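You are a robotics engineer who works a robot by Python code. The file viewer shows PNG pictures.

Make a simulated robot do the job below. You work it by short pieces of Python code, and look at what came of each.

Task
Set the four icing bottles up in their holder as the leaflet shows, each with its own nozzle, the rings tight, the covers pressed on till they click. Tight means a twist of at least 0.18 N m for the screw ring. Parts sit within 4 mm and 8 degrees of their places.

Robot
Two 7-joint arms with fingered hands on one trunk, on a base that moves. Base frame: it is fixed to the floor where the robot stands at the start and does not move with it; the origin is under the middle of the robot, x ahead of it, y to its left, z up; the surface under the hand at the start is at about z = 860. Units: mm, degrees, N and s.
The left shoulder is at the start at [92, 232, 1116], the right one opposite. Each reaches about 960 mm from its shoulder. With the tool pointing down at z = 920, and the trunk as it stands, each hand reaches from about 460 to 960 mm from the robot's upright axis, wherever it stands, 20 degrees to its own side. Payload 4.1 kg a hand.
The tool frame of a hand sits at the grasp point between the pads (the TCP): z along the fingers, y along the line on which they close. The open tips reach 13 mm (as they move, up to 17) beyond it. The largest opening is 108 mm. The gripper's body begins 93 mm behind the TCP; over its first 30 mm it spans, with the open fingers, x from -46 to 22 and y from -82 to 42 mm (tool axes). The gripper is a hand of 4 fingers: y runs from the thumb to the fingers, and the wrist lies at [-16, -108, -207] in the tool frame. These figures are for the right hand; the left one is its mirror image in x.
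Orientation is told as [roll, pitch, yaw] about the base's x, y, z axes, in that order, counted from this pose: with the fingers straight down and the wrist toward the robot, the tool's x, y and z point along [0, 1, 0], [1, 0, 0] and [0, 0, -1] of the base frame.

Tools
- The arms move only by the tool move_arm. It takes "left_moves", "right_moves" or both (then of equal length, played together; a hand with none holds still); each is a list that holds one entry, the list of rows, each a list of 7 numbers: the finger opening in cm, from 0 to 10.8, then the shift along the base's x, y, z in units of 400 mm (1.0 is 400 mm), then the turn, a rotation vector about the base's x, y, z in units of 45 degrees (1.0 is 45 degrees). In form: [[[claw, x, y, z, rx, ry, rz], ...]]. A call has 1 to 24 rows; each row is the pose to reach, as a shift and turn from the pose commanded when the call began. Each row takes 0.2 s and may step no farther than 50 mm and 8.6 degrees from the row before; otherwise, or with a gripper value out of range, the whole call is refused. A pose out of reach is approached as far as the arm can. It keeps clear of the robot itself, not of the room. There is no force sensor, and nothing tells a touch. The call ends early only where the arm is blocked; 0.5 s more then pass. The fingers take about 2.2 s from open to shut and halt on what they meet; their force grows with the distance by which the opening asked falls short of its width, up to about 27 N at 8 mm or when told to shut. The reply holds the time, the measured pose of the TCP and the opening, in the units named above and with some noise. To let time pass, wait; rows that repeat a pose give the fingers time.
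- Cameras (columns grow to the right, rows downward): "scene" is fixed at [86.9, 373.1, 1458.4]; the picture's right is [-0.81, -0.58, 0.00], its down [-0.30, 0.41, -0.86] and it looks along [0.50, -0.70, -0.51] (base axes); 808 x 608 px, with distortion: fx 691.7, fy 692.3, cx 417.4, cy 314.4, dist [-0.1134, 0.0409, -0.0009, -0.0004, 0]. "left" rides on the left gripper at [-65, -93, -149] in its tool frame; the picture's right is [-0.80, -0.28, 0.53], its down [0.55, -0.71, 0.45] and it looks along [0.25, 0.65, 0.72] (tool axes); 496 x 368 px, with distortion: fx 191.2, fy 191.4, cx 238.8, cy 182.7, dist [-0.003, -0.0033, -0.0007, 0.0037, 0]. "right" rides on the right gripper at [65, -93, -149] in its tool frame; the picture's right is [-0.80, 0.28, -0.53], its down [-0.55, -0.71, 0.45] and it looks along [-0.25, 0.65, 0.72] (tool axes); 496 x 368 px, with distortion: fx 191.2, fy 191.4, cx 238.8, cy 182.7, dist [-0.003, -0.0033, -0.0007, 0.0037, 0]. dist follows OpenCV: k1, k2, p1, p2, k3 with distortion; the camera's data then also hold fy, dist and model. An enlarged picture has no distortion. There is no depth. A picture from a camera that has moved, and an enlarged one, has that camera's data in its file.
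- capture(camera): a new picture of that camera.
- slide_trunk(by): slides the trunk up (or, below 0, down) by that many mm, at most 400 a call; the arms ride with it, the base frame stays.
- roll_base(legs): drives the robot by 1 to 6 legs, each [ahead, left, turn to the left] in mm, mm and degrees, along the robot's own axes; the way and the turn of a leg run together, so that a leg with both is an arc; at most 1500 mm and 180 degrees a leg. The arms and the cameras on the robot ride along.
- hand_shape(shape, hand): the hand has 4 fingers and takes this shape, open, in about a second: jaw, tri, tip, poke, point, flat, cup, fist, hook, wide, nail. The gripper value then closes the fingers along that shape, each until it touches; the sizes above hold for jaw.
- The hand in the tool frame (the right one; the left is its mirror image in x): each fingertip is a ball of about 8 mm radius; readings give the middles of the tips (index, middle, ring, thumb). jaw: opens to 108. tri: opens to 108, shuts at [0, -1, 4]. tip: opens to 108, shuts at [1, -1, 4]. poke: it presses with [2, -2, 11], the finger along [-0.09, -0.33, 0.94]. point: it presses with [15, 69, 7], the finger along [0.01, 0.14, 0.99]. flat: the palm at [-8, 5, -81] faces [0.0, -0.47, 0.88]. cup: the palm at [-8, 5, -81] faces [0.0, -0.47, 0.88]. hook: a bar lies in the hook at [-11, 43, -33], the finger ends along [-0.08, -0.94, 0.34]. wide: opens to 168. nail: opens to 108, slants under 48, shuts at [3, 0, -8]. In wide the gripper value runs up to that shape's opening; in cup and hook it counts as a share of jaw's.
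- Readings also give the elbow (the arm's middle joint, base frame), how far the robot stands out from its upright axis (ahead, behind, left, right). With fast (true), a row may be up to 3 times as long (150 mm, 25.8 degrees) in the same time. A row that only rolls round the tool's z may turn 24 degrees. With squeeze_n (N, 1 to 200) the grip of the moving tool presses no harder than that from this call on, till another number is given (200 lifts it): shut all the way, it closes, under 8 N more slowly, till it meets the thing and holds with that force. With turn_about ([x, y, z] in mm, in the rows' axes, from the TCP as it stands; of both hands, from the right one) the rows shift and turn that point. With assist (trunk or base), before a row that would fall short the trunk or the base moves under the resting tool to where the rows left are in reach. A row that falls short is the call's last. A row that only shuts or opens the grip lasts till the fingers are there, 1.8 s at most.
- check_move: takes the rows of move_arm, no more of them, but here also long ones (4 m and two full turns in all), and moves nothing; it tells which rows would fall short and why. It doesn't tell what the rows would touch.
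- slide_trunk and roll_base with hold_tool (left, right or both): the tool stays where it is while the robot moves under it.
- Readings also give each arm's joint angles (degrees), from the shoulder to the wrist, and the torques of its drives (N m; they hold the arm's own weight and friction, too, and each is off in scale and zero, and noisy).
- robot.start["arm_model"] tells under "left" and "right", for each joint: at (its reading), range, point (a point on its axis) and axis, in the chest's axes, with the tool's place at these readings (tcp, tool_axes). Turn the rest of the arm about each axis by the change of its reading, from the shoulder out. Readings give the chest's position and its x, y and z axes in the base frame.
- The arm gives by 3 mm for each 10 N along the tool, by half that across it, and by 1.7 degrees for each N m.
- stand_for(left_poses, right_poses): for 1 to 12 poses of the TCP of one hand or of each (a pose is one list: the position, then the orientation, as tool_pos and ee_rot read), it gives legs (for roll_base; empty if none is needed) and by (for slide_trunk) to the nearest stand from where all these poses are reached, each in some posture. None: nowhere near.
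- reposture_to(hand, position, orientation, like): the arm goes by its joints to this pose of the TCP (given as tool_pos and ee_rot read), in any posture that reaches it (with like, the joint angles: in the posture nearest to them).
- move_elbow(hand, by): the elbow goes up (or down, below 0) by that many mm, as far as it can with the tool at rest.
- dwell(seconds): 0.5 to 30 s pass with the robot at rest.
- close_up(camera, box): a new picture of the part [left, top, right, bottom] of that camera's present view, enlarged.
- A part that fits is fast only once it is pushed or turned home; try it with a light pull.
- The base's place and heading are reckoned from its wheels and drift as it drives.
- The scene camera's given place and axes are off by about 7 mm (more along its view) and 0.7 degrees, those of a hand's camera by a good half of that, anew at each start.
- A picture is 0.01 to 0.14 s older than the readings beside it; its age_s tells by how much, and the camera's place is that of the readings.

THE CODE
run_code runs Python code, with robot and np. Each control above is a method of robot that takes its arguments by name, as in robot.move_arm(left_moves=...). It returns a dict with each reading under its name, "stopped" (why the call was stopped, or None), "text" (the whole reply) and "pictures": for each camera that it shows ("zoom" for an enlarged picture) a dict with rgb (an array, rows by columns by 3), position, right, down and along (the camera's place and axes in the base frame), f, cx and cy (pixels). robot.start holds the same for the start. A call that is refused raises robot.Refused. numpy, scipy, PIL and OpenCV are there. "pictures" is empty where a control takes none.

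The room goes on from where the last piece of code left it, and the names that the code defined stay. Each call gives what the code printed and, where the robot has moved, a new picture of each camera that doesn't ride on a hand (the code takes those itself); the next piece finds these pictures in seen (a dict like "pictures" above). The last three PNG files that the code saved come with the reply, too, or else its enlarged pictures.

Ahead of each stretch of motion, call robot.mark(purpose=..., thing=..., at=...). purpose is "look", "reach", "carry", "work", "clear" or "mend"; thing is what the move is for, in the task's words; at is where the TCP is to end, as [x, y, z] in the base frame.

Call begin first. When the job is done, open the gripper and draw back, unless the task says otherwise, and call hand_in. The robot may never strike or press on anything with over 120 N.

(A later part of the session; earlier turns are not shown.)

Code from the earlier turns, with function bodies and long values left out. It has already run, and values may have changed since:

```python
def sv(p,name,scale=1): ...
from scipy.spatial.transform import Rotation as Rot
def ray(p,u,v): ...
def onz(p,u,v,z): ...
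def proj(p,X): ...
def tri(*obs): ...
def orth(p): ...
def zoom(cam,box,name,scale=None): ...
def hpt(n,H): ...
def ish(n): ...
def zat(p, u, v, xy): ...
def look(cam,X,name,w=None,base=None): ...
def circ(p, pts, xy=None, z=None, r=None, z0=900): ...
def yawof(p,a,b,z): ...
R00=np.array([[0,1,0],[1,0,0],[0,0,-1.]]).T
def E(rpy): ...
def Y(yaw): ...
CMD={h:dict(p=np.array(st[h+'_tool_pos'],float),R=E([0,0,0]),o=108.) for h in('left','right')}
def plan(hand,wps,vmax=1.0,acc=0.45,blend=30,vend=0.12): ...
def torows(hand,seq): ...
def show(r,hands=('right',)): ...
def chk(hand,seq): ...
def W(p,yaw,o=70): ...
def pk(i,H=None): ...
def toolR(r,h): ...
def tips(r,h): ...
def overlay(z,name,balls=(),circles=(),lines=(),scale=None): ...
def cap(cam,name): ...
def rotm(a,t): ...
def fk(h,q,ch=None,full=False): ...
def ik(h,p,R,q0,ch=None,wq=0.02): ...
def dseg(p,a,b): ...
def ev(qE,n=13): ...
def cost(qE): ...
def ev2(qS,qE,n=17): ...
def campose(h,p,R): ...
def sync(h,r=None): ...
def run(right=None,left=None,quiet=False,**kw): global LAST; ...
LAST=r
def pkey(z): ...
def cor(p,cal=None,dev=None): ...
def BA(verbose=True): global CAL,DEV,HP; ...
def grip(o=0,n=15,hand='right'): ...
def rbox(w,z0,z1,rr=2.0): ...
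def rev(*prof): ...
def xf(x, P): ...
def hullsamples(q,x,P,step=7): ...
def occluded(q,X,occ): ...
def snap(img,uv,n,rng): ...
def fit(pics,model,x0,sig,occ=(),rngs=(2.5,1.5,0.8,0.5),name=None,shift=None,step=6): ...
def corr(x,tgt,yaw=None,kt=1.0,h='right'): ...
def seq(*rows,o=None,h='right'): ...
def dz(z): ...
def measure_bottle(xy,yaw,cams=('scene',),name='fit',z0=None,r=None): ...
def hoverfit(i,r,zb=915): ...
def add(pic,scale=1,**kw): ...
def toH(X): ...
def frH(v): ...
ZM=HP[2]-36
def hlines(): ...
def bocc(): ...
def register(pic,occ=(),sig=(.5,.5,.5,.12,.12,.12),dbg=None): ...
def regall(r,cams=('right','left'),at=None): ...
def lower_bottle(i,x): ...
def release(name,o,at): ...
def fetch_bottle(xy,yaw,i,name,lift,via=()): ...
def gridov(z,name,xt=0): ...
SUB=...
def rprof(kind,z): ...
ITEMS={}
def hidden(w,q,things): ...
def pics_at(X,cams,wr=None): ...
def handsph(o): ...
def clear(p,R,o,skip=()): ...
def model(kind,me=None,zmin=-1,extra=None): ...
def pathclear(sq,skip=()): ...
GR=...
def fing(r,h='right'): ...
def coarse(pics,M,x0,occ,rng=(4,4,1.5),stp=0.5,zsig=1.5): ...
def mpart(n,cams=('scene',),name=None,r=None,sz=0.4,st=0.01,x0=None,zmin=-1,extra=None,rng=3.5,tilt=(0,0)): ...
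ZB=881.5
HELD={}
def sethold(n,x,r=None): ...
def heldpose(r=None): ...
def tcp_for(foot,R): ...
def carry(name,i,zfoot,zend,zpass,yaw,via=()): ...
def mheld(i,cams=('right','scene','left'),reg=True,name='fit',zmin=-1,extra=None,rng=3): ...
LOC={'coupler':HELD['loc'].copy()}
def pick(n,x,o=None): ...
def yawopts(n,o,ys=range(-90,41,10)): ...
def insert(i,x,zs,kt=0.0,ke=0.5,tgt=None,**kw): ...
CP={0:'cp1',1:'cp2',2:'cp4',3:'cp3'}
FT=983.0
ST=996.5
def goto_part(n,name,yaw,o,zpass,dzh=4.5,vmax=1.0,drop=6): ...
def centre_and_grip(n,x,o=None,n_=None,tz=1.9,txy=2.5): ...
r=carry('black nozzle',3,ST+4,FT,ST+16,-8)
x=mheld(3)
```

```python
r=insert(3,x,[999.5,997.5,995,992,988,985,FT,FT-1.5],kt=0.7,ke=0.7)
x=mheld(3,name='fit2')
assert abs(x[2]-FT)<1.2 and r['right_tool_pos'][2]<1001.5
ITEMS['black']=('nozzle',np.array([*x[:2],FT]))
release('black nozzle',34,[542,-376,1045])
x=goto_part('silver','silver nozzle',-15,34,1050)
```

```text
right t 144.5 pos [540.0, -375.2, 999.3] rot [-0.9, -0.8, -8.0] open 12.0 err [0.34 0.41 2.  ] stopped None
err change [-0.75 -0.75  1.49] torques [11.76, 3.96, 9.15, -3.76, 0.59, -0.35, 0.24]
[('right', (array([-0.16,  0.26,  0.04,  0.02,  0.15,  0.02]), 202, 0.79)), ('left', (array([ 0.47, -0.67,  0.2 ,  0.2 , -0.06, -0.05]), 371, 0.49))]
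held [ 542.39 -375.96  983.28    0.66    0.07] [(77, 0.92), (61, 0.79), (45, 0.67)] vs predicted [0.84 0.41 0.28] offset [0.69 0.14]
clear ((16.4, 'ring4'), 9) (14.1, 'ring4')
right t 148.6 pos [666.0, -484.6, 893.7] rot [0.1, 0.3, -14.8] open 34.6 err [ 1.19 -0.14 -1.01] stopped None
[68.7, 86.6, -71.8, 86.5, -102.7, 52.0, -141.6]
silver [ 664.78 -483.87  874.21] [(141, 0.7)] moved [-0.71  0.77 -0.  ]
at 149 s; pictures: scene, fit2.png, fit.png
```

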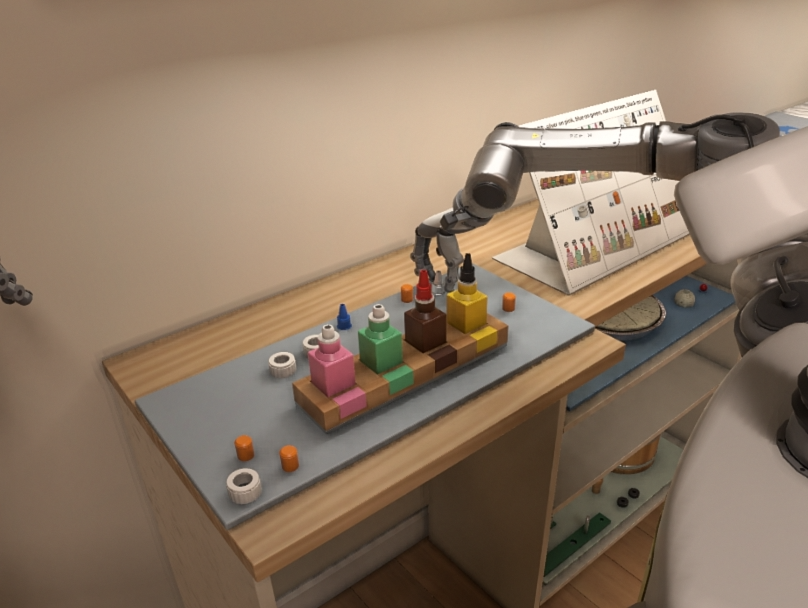

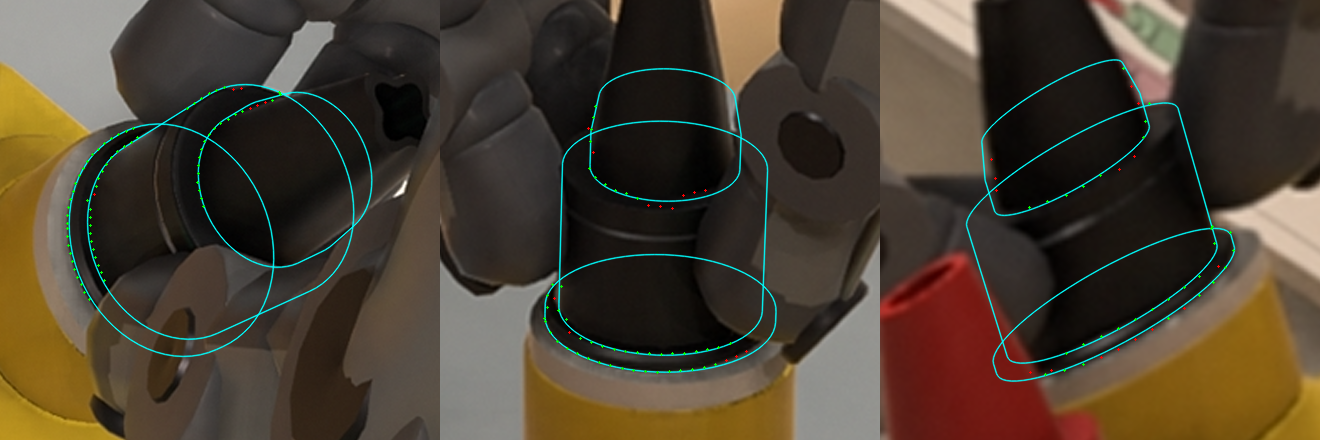

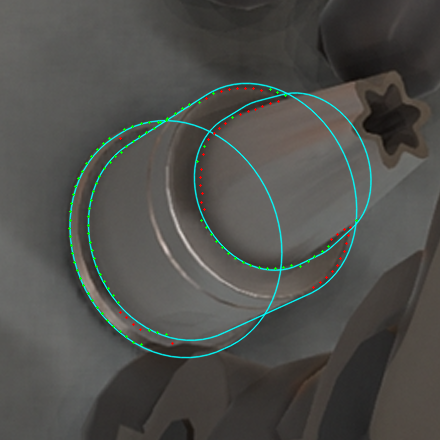

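```python
def centre_and_grip(n,x,o=None,n_=None,tz=1.9,txy=2.5):
    kind=ITEMS[n][0];g=GR[kind];r=LAST;Rt=toolR(r,'right');c=CMD['right'];o=o or c['o']
    tgt=np.array([x[0],x[1],ZM+g['z']])-Rt@np.array([*g['off'],0]);e=np.array(r['right_tool_pos'])-c['p'];d=tgt-e*[.35,.35,.2]-c['p']
    r=run(right=[(c['p']+d*[1,1,.6],c['R'],o),(c['p']+d,c['R'],o)]);lo=tgt-np.array(r['right_tool_pos']);print('left over',lo)
    c=CMD['right']
    if abs(lo[2])>tz or np.linalg.norm(lo[:2])>txy:
        r=run(right=[(c['p']+lo*0.45,c['R'],o)]);print('left over',tgt-np.array(r['right_tool_pos']))
    r=grip(0,n_ or g['n']);print(r['right_fingertips']);return r
r=pick('silver',x,o=31)
assert r['right_opening']>9
r=carry('silver nozzle',0,ST+4,FT,1024,-8)
x=mheld(0)
```

```text
right t 149.5 pos [665.2, -482.8, 891.1] rot [0.1, 0.3, -14.8] open 30.7 err [1.51 0.84 0.68] stopped None
left over [-1.1  -0.89 -0.88]
right t 151.0 pos [664.7, -483.3, 890.7] rot [0.1, 0.3, -14.8] open 13.9 err [1.01 0.34 0.28] stopped None
[[10.3, 13.2, 4.5], [-8.9, 15.2, 3.2], [-27.2, -7.8, -64.1], [0.4, -14.8, 3.5]]
clear ((12.9, 'cp1'), 13)
right t 155.2 pos [608.1, -151.8, 1016.5] rot [-0.2, 0.1, -8.3] open 13.2 err [ 1.1  -1.34 -0.49] stopped None
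[93.7, 62.5, -68.6, 107.3, -108.1, 85.9, -106.3] 13.2
[('right', (array([ 0.38, -0.2 , -0.09,  0.03,  0.17,  0.02]), 172, 0.94)), ('left', (array([ 0.49, -0.41,  0.24,  0.07, -0.08,  0.01]), 371, 0.45))]
held [ 609.4  -153.46 1000.26   -0.37    0.91] [(69, 0.84), (65, 0.69), (56, 0.41)] vs predicted [ 1.04 -1.57  0.24] offset [ 2.1  -2.96]
at 155 s; pictures: scene, fit.png
```

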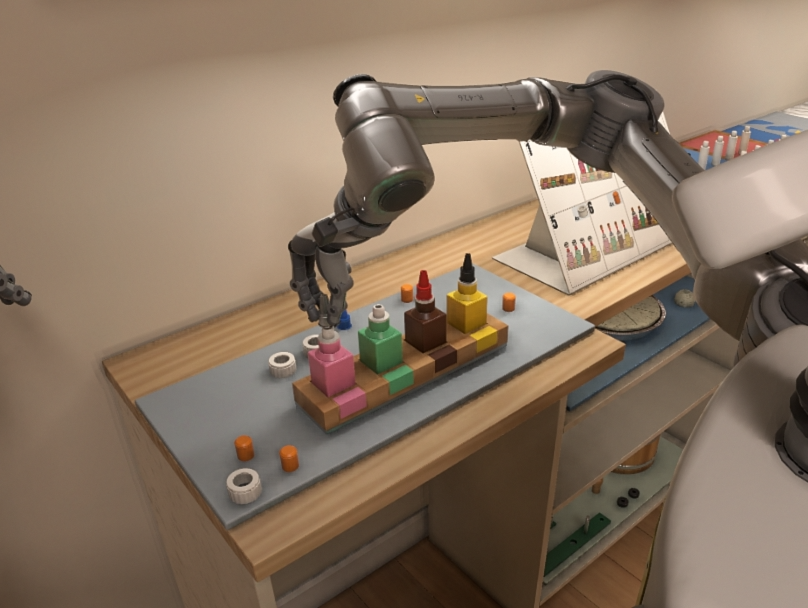

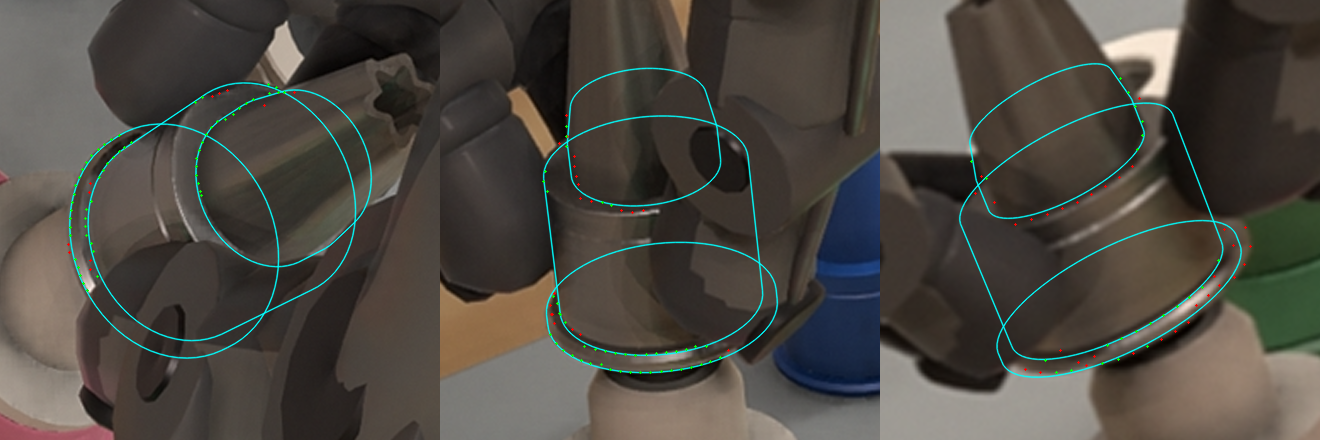

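```python
r=insert(0,x,[1000,999,997.5,995,992,988,985,FT,FT-1.5],kt=0.5,ke=0.7)
x=mheld(0,name='fit2')
assert abs(x[2]-FT)<1.2 and r['right_tool_pos'][2]<1001.5
ITEMS['silver']=('nozzle',np.array([*x[:2],FT]))
release('silver nozzle',34,[607,-150,1045])
ITEMS['blue']=('nozzle',np.array([727.6,-308.5,ZM]))
x=goto_part('blue','blue nozzle',0,34,1050)
```

```text
right t 157.5 pos [606.1, -148.5, 999.4] rot [0.3, -0.1, -8.3] open 12.7 err [0.76 0.29 1.18] stopped None
err change [-0.34  1.63  1.67] torques [20.08, 3.01, 9.28, -3.09, 0.36, -0.18, 0.24]
[('right', (array([ 0.47, -0.58, -0.25,  0.04,  0.11,  0.  ]), 162, 0.93)), ('left', (array([ 0.46, -0.47,  0.32,  0.07, -0.06,  0.01]), 371, 0.44))]
held [ 606.06 -148.37  982.72    3.48    2.  ] [(59, 0.69), (57, 0.65), (49, 0.86)] vs predicted [-1.41  1.66 -0.43] offset [-1.24  2.13]
clear ((17.0, 'silver'), 0) (21.6, 'red')
right t 162.2 pos [728.1, -308.8, 894.4] rot [-0.1, 0.1, -0.1] open 35.0 err [ 1.2  -0.3  -0.31] stopped None
[75.1, 68.6, -70.1, 83.8, -107.1, 57.0, -142.2]
blue [ 727.33 -307.96  874.21] [(134, 0.79)] moved [-0.27  0.54 -0.  ]
at 162 s; pictures: scene, fit2.png, fit.png
```

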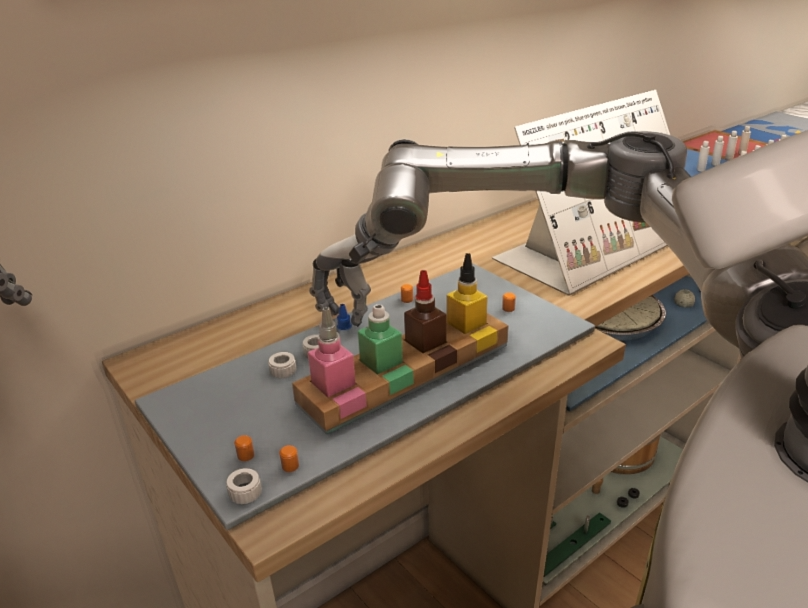

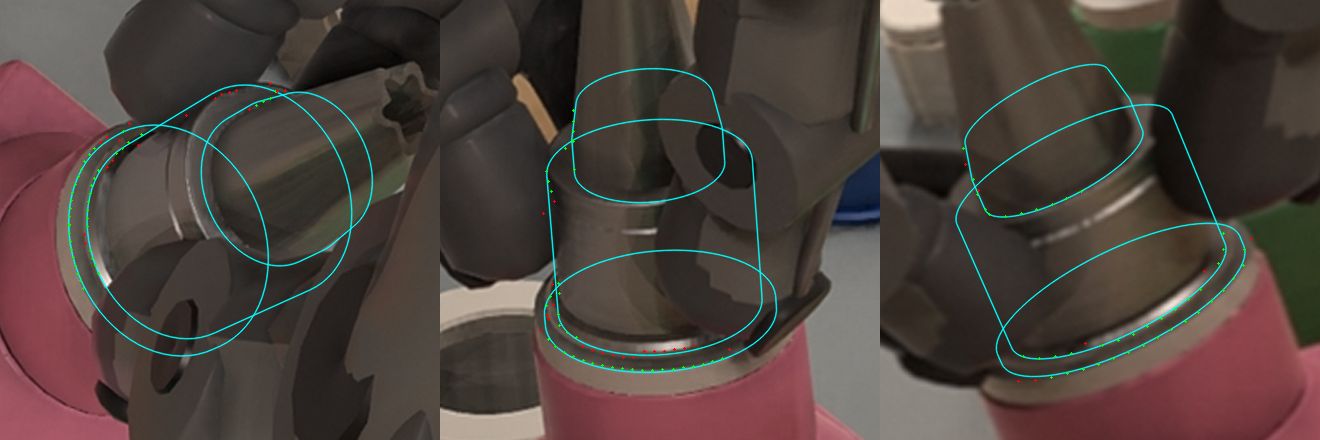

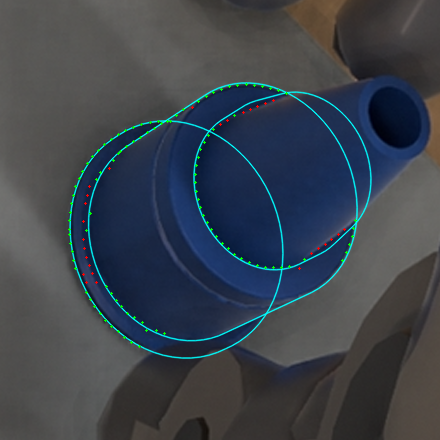

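```python
LOC['nozzle']=np.array([-0.5,0.9,16.])
r=pick('blue',x,o=31)
assert r['right_opening']>9
r=carry('blue nozzle',1,ST+4,FT,1020,-8)
x=mheld(1)
look('scene',[*pk(0),995],'s1',w=70);look('scene',[553,-338,995],'s2',w=100);
```

```text
right t 163.1 pos [725.3, -307.5, 890.6] rot [-0.1, 0.1, -0.1] open 32.4 err [-0.91  0.35  0.32] stopped None
left over [ 1.33 -0.46 -0.39]
right t 164.4 pos [725.3, -307.4, 890.8] rot [-0.1, 0.1, -0.1] open 13.0 err [-0.91  0.45  0.52] stopped None
[[9.8, 13.0, 4.0], [-8.5, 12.4, 5.0], [-27.3, -7.7, -61.0], [0.2, -16.9, 3.0]]
clear ((13.3, 'cp2'), 8)
right t 166.9 pos [585.2, -225.8, 1016.8] rot [0.0, 0.4, -8.1] open 11.7 err [-0.18 -0.12 -0.29] stopped None
[89.1, 74.4, -65.8, 112.6, -105.7, 82.6, -112.5] 11.7
[('right', (array([-0.56,  0.5 ,  0.5 ,  0.  ,  0.1 ,  0.09]), 263, 0.9)), ('left', (array([ 0.51, -0.52,  0.31,  0.07, -0.08,  0.02]), 371, 0.45))]
held [ 585.98 -226.01  999.48    1.17    0.78] [(77, 0.92), (70, 0.56), (58, 0.57)] vs predicted [ 0.07  0.39 -0.73] offset [-0.22  0.29]
at 167 s; pictures: scene, fit.png, s1.png, s2.png
```

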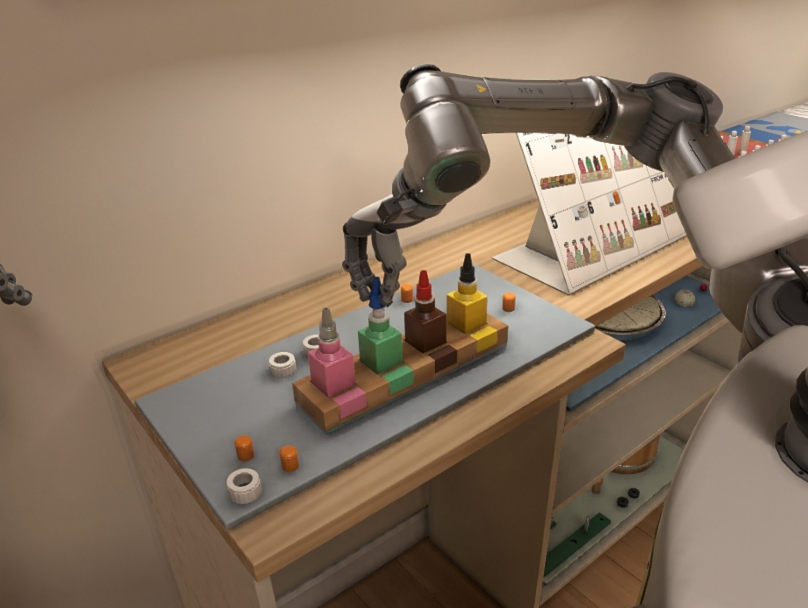

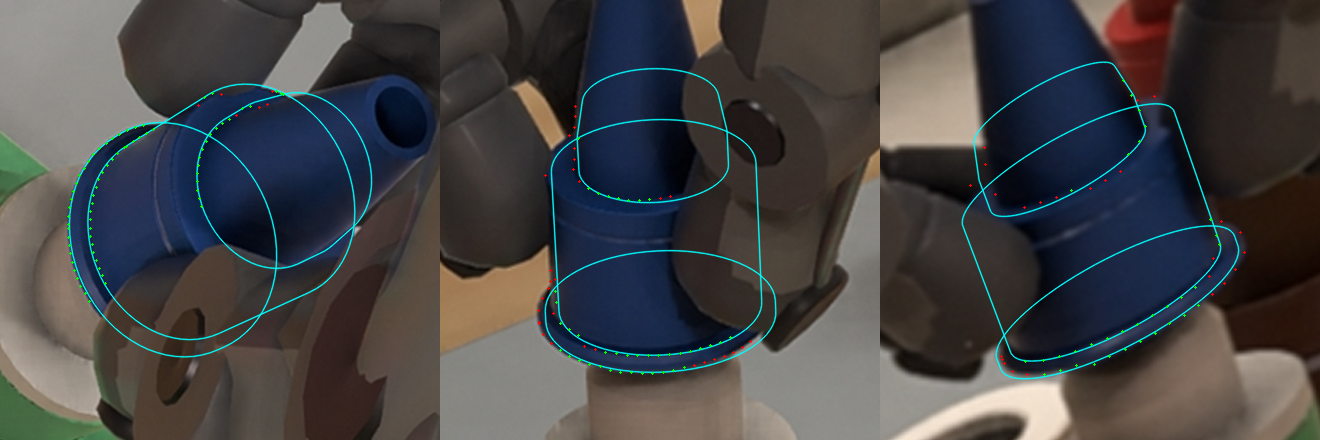

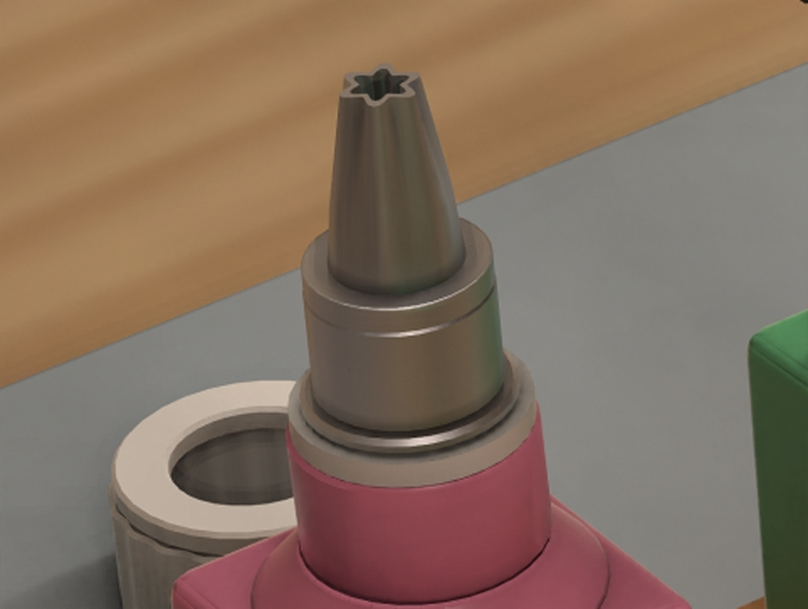

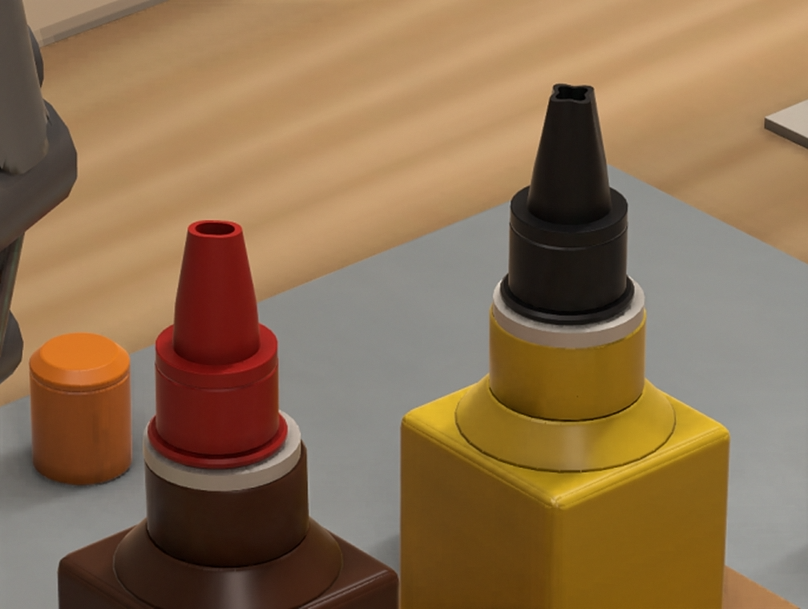

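```python
r=insert(1,x,[998.5,997,995,992,988,985,FT,FT-1.5],kt=0.5,ke=0.7)
x=mheld(1,name='fit2')
ITEMS['blue']=('nozzle',np.array([*x[:2],FT]))
NZ={0:'silver',1:'blue',2:'red',3:'black'}
for i in range(4):
    q=np.array(LAST['right_joint angles']);out=[]
    for y in(-8,10,20,30,20,0,-30,-60,-80,-90,-100,-110):
        q,e=ik('right',np.array([*pk(i),984.]),Y(y),q);out.append((y,q[[0,5,6]].round().tolist(),round(e,1),clear([*pk(i),983],Y(y),50,skip=(NZ[i],CP[i],'b%d'%i))[0]))
    print(i,out[1:4],out[7:])
print(yawopts('ring3',52,range(-45,31,5)))
```

```text
right t 169.0 pos [586.4, -226.0, 1001.0] rot [-0.6, -0.1, -8.1] open 11.5 err [1.25 0.17 1.9 ] stopped None
err change [1.42 0.29 2.18] torques [17.29, 2.88, 8.93, -3.45, 0.24, -0.08, 0.21]
[('right', (array([-0.19,  0.34,  0.37, -0.03,  0.11,  0.05]), 249, 0.92)), ('left', (array([ 0.53, -0.51,  0.28,  0.07, -0.07,  0.01]), 371, 0.47))]
held [ 585.78 -227.12  982.95    0.79    0.64] [(82, 0.83), (74, 0.64), (54, 0.61)] vs predicted [-1.53 -0.71 -0.74] offset [-0.42 -0.82]
0 [(10, [87.0, 72.0, -125.0], np.float64(0.0), 36.5), (20, [84.0, 66.0, -138.0], np.float64(0.0), 32.0), (30, [82.0, 62.0, -152.0], np.float64(0.0), 28.2)] [(-60, [94.0, 114.0, -60.0], np.float64(0.0), 24.9), (-80, [101.0, 115.0, -44.0], np.float64(0.0), 9.8), (-90, [103.0, 115.0, -36.0], np.float64(0.0), 5.1), (-100, [105.0, 115.0, -29.0], np.float64(0.0), 4.8), (-110, [106.0, 115.0, -23.0], np.float64(0.0), 5.1)]
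1 [(10, [83.0, 67.0, -132.0], np.float64(0.0), 30.8), (20, [80.0, 62.0, -146.0], np.float64(0.0), 27.1), (30, [78.0, 58.0, -162.0], np.float64(0.0), 24.5)] [(-60, [91.0, 113.0, -63.0], np.float64(0.0), 24.5), (-80, [98.0, 115.0, -46.0], np.float64(0.0), 8.0), (-90, [100.0, 115.0, -38.0], np.float64(0.0), 3.2), (-100, [102.0, 115.0, -30.0], np.float64(0.0), 2.9), (-110, [104.0, 115.0, -23.0], np.float64(0.0), 3.2)]
2 [(10, [79.0, 60.0, -143.0], np.float64(0.0), 30.1), (20, [76.0, 55.0, -158.0], np.float64(0.0), 26.6), (30, [52.0, 66.0, -172.0], np.float64(2.5), 22.4)] [(-60, [80.0, 115.0, -71.0], np.float64(0.0), 25.2), (-80, [93.0, 115.0, -51.0], np.float64(0.0), 9.1), (-90, [97.0, 115.0, -42.0], np.float64(0.0), 4.3), (-100, [100.0, 115.0, -35.0], np.float64(0.0), 3.8), (-110, [102.0, 115.0, -27.0], np.float64(0.0), 4.3)]
3 [(10, [76.0, 52.0, -157.0], np.float64(0.0), 30.6), (20, [43.0, 58.0, -172.0], np.float64(0.3), 27.1), (30, [37.0, 66.0, -172.0], np.float64(32.6), 23.8)] [(-60, [66.0, 115.0, -81.0], np.float64(0.0), 31.6), (-80, [85.0, 115.0, -59.0], np.float64(0.0), 25.3), (-90, [91.0, 115.0, -50.0], np.float64(0.0), 21.1), (-100, [96.0, 115.0, -41.0], np.float64(0.0), 17.7), (-110, [99.0, 115.0, -33.0], np.float64(0.0), 17.1)]
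[(-45, 8.8, 'silver'), (-40, 9.2, 'silver'), (-35, 11.1, 'silver'), (-30, 14.7, 'silver'), (-25, 17.1, 'blue'), (-20, 12.7, 'blue'), (-15, 9.8, 'blue'), (-10, 5.7, 'silver'), (-5, 1.4, 'silver'), (0, 0.7, 'silver'), (5, 4.0, 'silver'), (10, 10.2, 'silver'), (15, 18.1, 'red'), (20, 11.2, 'blue'), (25, 3.6, 'blue'), (30, -1.8, 'blue')]
at 169 s; pictures: scene, fit2.png
```

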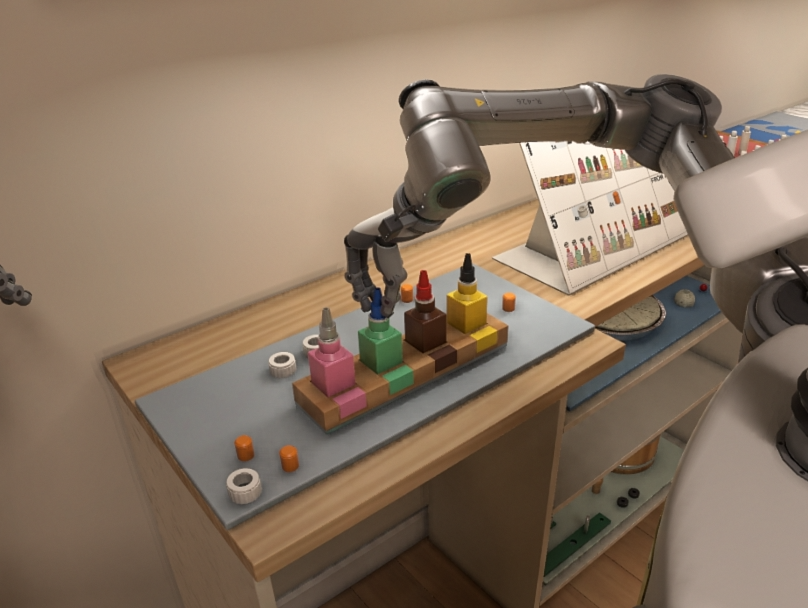

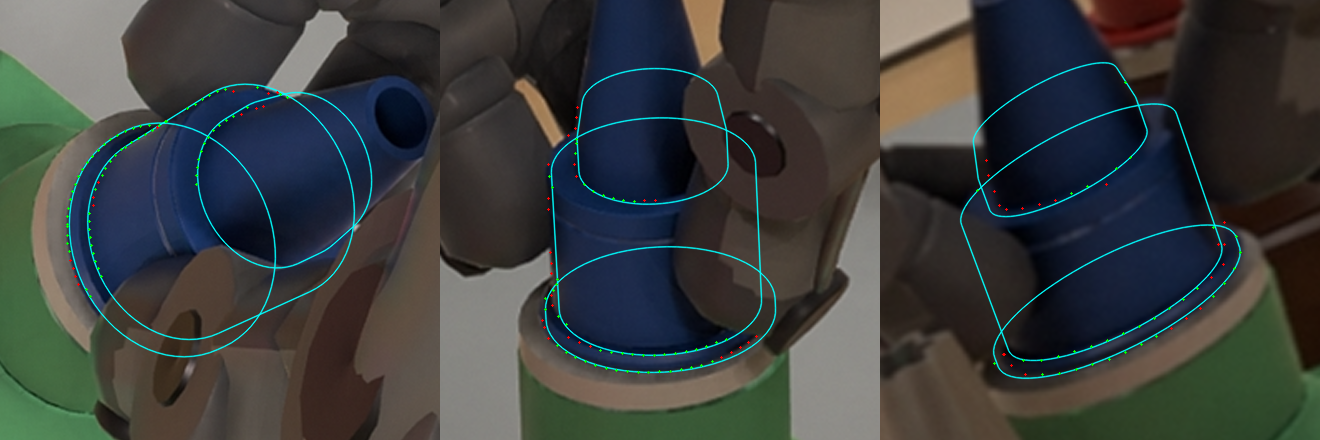

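```python
GR['ring'].update(z=15.3,off=(-0.3,0.4),n=16)
release('blue nozzle',36,[586,-226,1045])
x=goto_part('ring3','screw ring',-27,52,1050)
print(regall(LAST,('left',)))
for i in range(4):
    xc,info=mpart(NZ[i],('scene',),sz=0.01,x0=[*pk(i),FT],rng=2.5);print(i,xc[:3],info,xc[:2]-pk(i))
    if info[0][0]>60: ITEMS[NZ[i]]=('nozzle',xc[:3].copy());ITEMS['b%d'%i]=('neck',np.array([*xc[:2],ZB]));ITEMS[CP[i]]=('coupler',np.array([*xc[:2],971.]))
```

```text
clear ((15.7, 'blue'), 0) (18.1, 'silver')
right t 172.8 pos [713.6, -225.8, 895.2] rot [0.0, 0.1, -26.9] open 50.2 err [0.45 1.94 1.19] stopped None
[83.2, 57.0, -74.4, 88.9, -120.5, 79.9, -100.3]
ring3 [ 714.02 -228.64  874.21] [(280, 0.66)] moved [ 0.65 -0.45 -0.  ]
[('left', (array([ 0.52, -0.51,  0.3 ,  0.05, -0.07, -0.01]), 371, 0.49))]
0 [ 606.4  -149.62  983.  ] [(128, 0.7)] [-0.69  1.23]
1 [ 586.55 -226.97  983.  ] [(124, 0.76)] [ 1.12 -1.18]
2 [ 565.49 -300.37  983.  ] [(115, 0.8)] [1.72 0.36]
3 [ 543.11 -376.92  983.  ] [(112, 0.75)] [ 0.99 -1.26]
at 173 s; pictures: scene, fit.png
```

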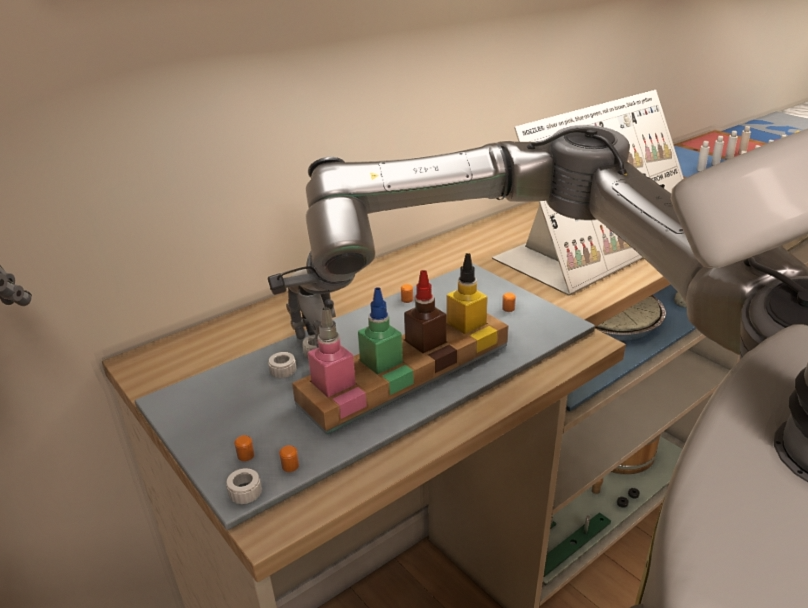

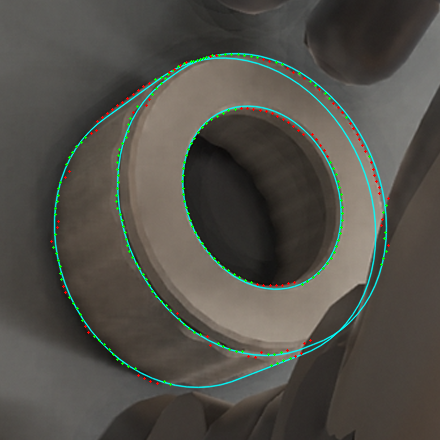

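```python
r=pick('ring3',x,o=48)
assert r['right_opening']>25
def carry(name,i,zfoot,zend,zpass,yaw,via=(),skip=()):
    b=ITEMS['b%d'%i][1];R=Y(yaw);c=CMD['right']
    robot.mark(purpose='carry',thing=name,at=[float(v) for v in tcp_for([*b[:2],zend],R)])
    e=tcp_for([*b[:2],zfoot],R);zt=zpass+HELD['loc'][2]
    sr=plan('right',[(np.array([*c['p'][:2],zt]),c['R'])]+list(via)+[(np.array([*e[:2],zt]),R),(e,R)],blend=18,vmax=0.9,acc=0.35,vend=0.1)
    t=chk('right',sr);assert t.startswith('every'),t
    o=LAST['right_opening']+3;cl=pathclear([(p,R_,o) for p,R_,_ in sr[1:]],(HELD['n'],)+tuple(skip));print('clear',cl);assert cl[0][0]>-1
    r=run(right=sr);print(r['right_joint angles'],r['right_opening']);return r
r=carry('screw ring',1,989,968,1038,26,skip=('blue',))
x=mheld(1)
xn,info=mpart('blue',('right','scene','left'),name='fit2',sz=0.01,zmin=17,rng=2);print(xn,info)
```

```text
right t 173.8 pos [714.5, -228.3, 888.3] rot [0.1, 0.1, -26.9] open 48.0 err [ 0.86  0.57 -0.97] stopped None
left over [-0.7   0.11  1.21]
right t 175.5 pos [714.5, -228.4, 888.3] rot [0.0, 0.1, -26.9] open 30.2 err [ 0.86  0.47 -0.97] stopped None
[[9.2, 21.4, 4.7], [-10.0, 23.0, 3.8], [-26.3, -7.2, -66.1], [-0.1, -24.3, 3.4]]
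clear ((8.6, 'cp2'), 14)
right t 179.2 pos [586.3, -228.1, 1002.3] rot [0.1, 0.1, 25.9] open 29.8 err [ 0.24 -1.23 -0.79] stopped None
[78.9, 79.7, -61.9, 108.2, -91.3, 62.1, -155.8] 29.8
[('right', (array([ 0.64,  0.33,  0.83,  0.  ,  0.18, -0.12]), 185, 0.88)), ('left', (array([ 0.54, -0.55,  0.31,  0.07, -0.07,  0.01]), 371, 0.47))]
held [ 587.15 -228.64  987.84    0.28    1.24] [(178, 0.81), (141, 0.55), (89, 0.53)] vs predicted [ 0.39 -0.45 -0.37] offset [ 0.6  -1.67]
[ 586.39 -226.28  983.     -0.     -0.      0.  ] [(1, 1.0), (2, 0.5), (0, 0)]
at 179 s; pictures: scene, fit.png, fit2.png
```

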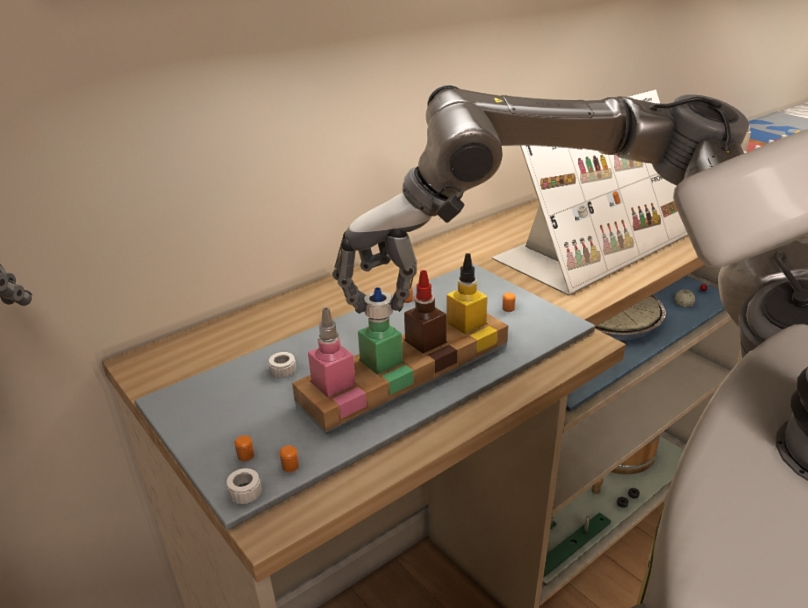

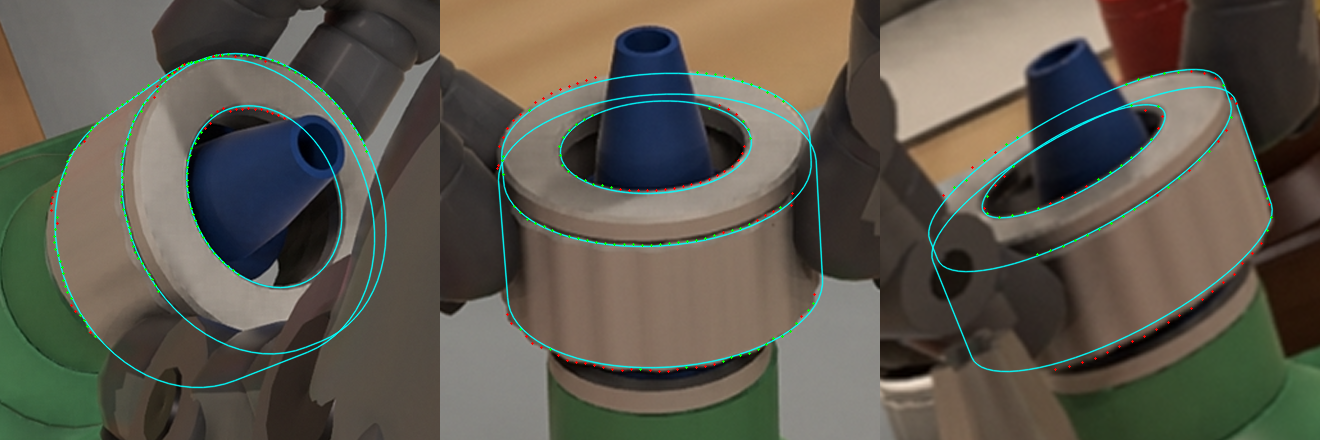

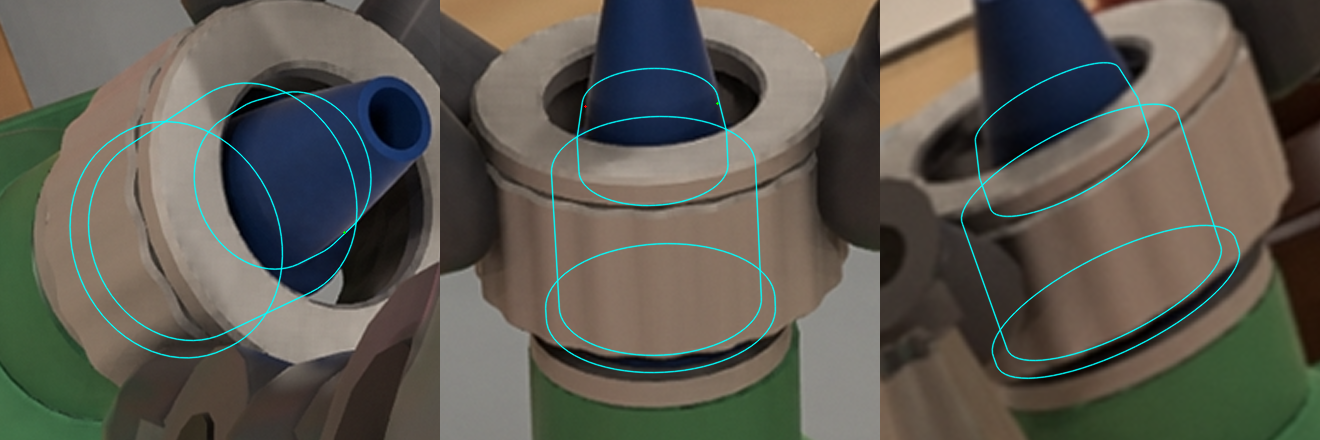

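```python
SUB['neck']=[[(13.8,84.3),(13.8,98.4)],[(19.4,77.2),(13.8,84.3)]]
def mneck(i,name=None,cams=('right','scene','left'),zmax=98.6):
    n='b%d'%i;c=ITEMS[n][1];sav=ITEMS.pop(CP[i]);sav2=ITEMS.pop(NZ[i])
    try: x,info=mpart(n,cams,name=name,sz=0.3,rng=2,extra=lambda X,w,q,x:X[2]<zmax and (X[2]<97.5 or (w-x[:3])[:2]@(q['position']-w)[:2]>0))
    finally: ITEMS[CP[i]]=sav;ITEMS[NZ[i]]=sav2
    print('neck',i,x[:3],info,'vs pocket',x[:2]-pk(i));return x
xn=mneck(1,'fit2')
```

```text
neck 1 [ 585.69 -225.92  881.02] [(109, 0.8), (115, 0.76), (47, 0.55)] vs pocket [ 0.26 -0.13]
at 179 s; pictures: fit2.png
```

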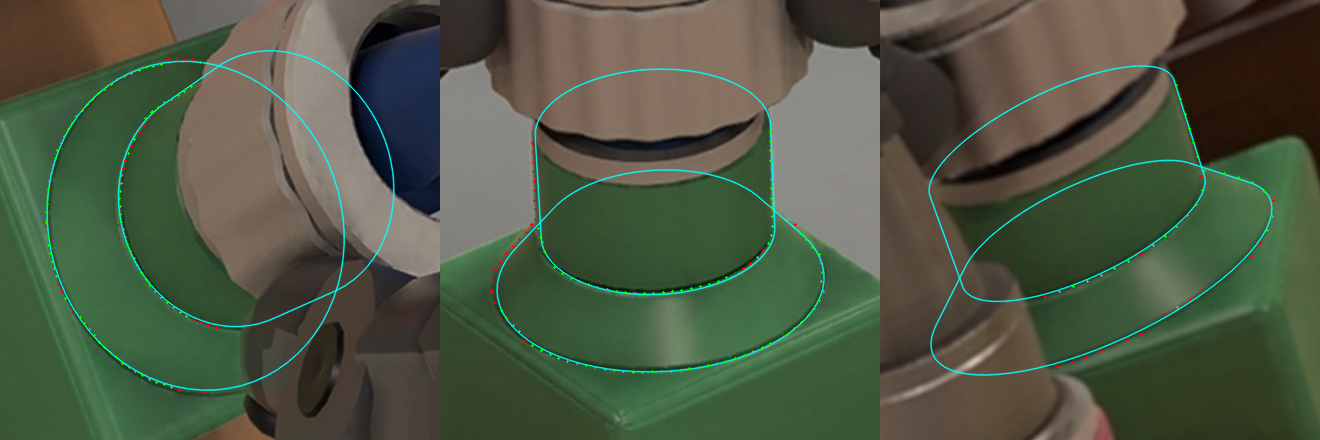

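```python
ITEMS['b1']=('neck',np.array([585.8,-226.1,881.2]))
r=insert(1,x,[987.3,986,984.5,983,981.5,980],kt=0.6,ke=0.7)
x=mheld(1)
```

```text
right t 180.9 pos [585.4, -226.0, 998.2] rot [-0.2, -0.5, 25.9] open 29.8 err [ 0.92 -0.55  2.98] stopped None
err change [0.68 0.68 3.76] torques [15.4, 3.26, 8.37, -2.54, 0.75, -0.26, 0.2]
[('right', (array([ 0.56, -0.37,  0.17,  0.02,  0.11, -0.04]), 181, 0.73)), ('left', (array([ 0.56, -0.53,  0.28,  0.06, -0.07, -0.  ]), 371, 0.46))]
held [ 585.27 -225.91  983.33    4.49    2.94] [(105, 0.72), (88, 0.44), (51, 0.12)] vs predicted [-1.15  0.63 -0.42] offset [-0.53  0.19]
at 181 s; pictures: scene, fit.png
```

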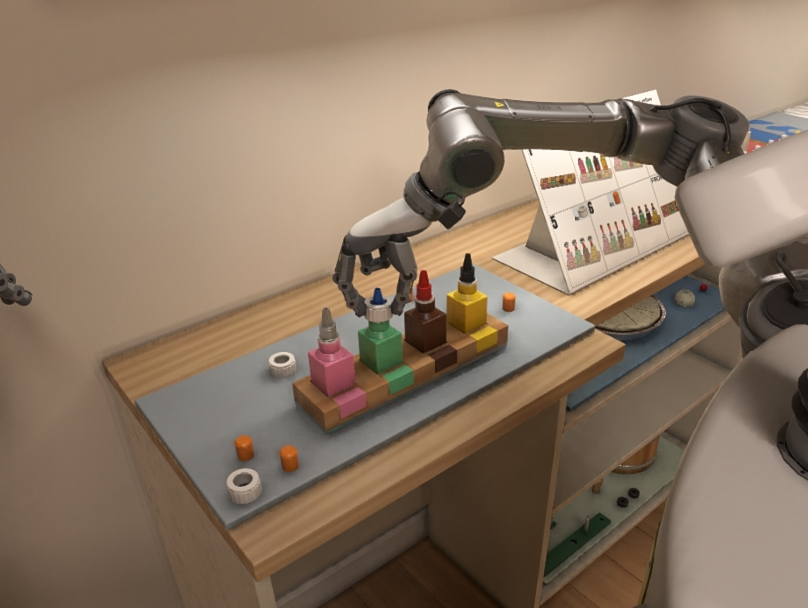

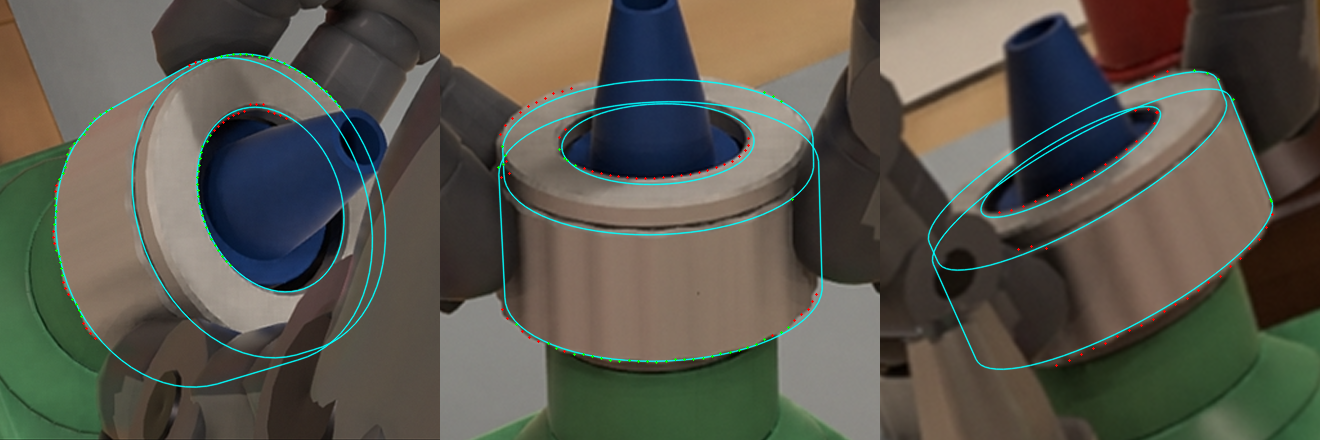

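```python
def mring(i,x0,name='fit',st=6,rng=2):
    n=HELD['n'];ITEMS[n]=(ITEMS[n][0],np.array(x0[:3]));best=None
    pics=pics_at(np.array(x0[:3])+dz(14),('right','scene','left'));M=model(ITEMS[n][0],n);occ=fing(LAST)
    for t in[(0,0),(4,3),(-4,3),(4,-3),(-4,-3),(x0[3]*1.6,x0[4]*1.6)]:
        a=np.array(x0[:3])+dz(10)-Rot.from_rotvec(np.radians([*t,0])).apply([0,0,10])+Rot.from_rotvec(np.radians([x0[3],x0[4],0])).apply([0,0,10])-dz(10)
        x=coarse(pics,M,[*a,*t,0],occ,(rng,rng,1.5),zsig=2)
        x,info=fit(pics,M,x,[1.5,1.5,1.5,st,st,.01],occ=occ,rngs=(1.0,0.7,0.5),step=5);sc=sum(a*b for a,b in info)
        if best is None or sc>best[0]: best=(sc,x)
    x,info=fit(pics,M,best[1],[1.5,1.5,1.5,st,st,.01],occ=occ,name=name,rngs=(0.7,0.5),step=5)
    hole=xf(x,np.array([[0,0,17.]]))[0];print('ring',x[:5],info,'hole',hole,'offset',hole[:2]-ITEMS['b%d'%i][1][:2]);ITEMS[n]=(ITEMS[n][0],x[:3].copy());return x
x=mring(1,x);xn=mneck(1,'fit2');print(LAST['right_fingertips'])
look('right',x[:3]+dz(20),'s1');
```

```text
ring [ 585.24 -225.81  983.23    4.72    3.18] [(106, 0.78), (86, 0.48), (52, 0.17)] hole [ 586.18 -227.21 1000.15] offset [ 0.38 -1.11]
neck 1 [ 585.67 -225.58  881.1 ] [(79, 0.53), (108, 0.87), (47, 0.49)] vs pocket [0.24 0.21]
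[[9.2, 21.4, 4.7], [-10.0, 23.0, 3.8], [-27.5, -4.3, -70.9], [-0.1, -24.3, 3.4]]
at 181 s; pictures: fit.png, fit2.png, s1.png
```

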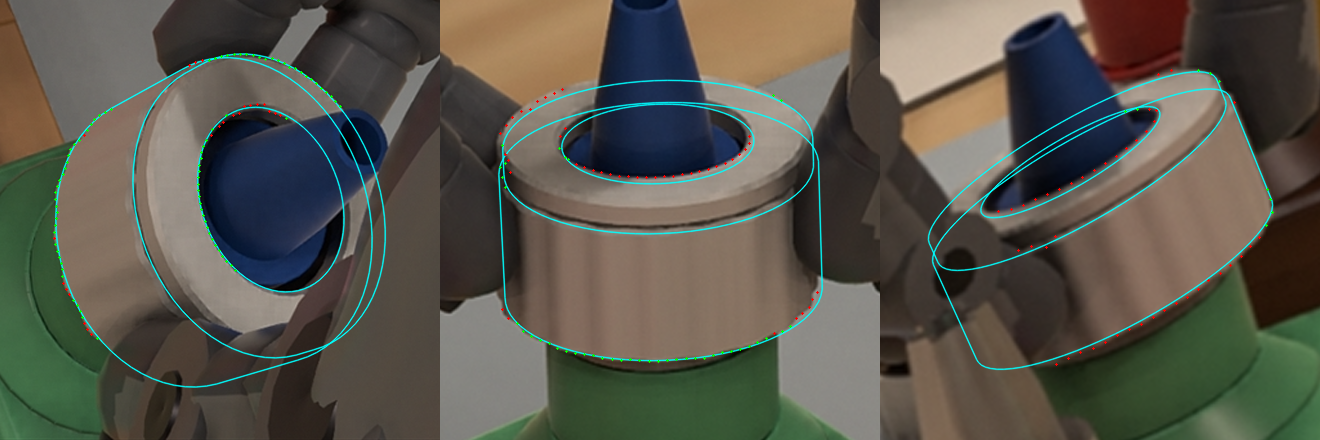

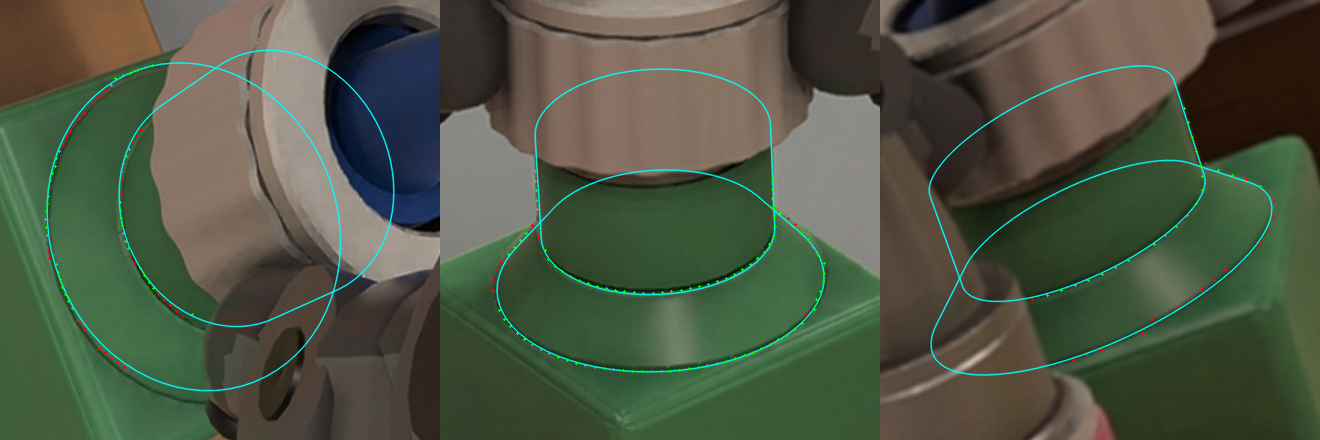

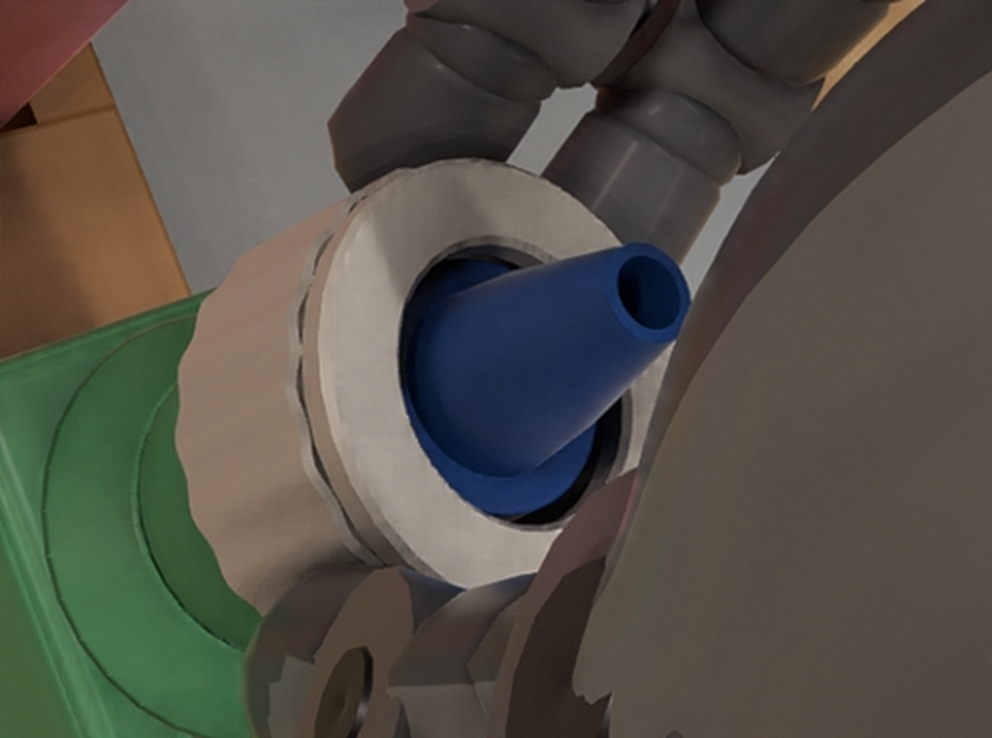

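```python
ITEMS['b1']=('neck',np.array([585.7,-225.8,881.2]))
c=CMD['right'];r=run(right=seq((c['p']+[0,0.2,2.5],c['R']),(c['p']+[0,0.9,3.3],c['R']),(c['p']+[0,1.2,3.3],c['R'])))
print(regall(r));f,t=heldpose();x=mring(1,[*f,3,2]);xn=mneck(1)
```

```text
right t 182.0 pos [584.3, -224.4, 999.6] rot [-0.2, -0.4, 25.9] open 29.7 err [-0.18 -0.15  1.08] stopped None
[('right', (array([ 0.72,  0.42,  0.28, -0.14,  0.14, -0.11]), 181, 0.72)), ('left', (array([ 0.5 , -0.53,  0.34,  0.07, -0.07,  0.02]), 371, 0.47))]
ring [ 585.85 -225.38  984.48    1.91    0.93] [(142, 0.8), (141, 0.43), (77, 0.39)] hole [ 586.13 -225.95 1001.47] offset [ 0.43 -0.15]
neck 1 [ 585.57 -225.6   881.09] [(87, 0.63), (111, 0.7), (48, 0.58)] vs pocket [0.14 0.19]
at 182 s; pictures: scene, fit.png
```

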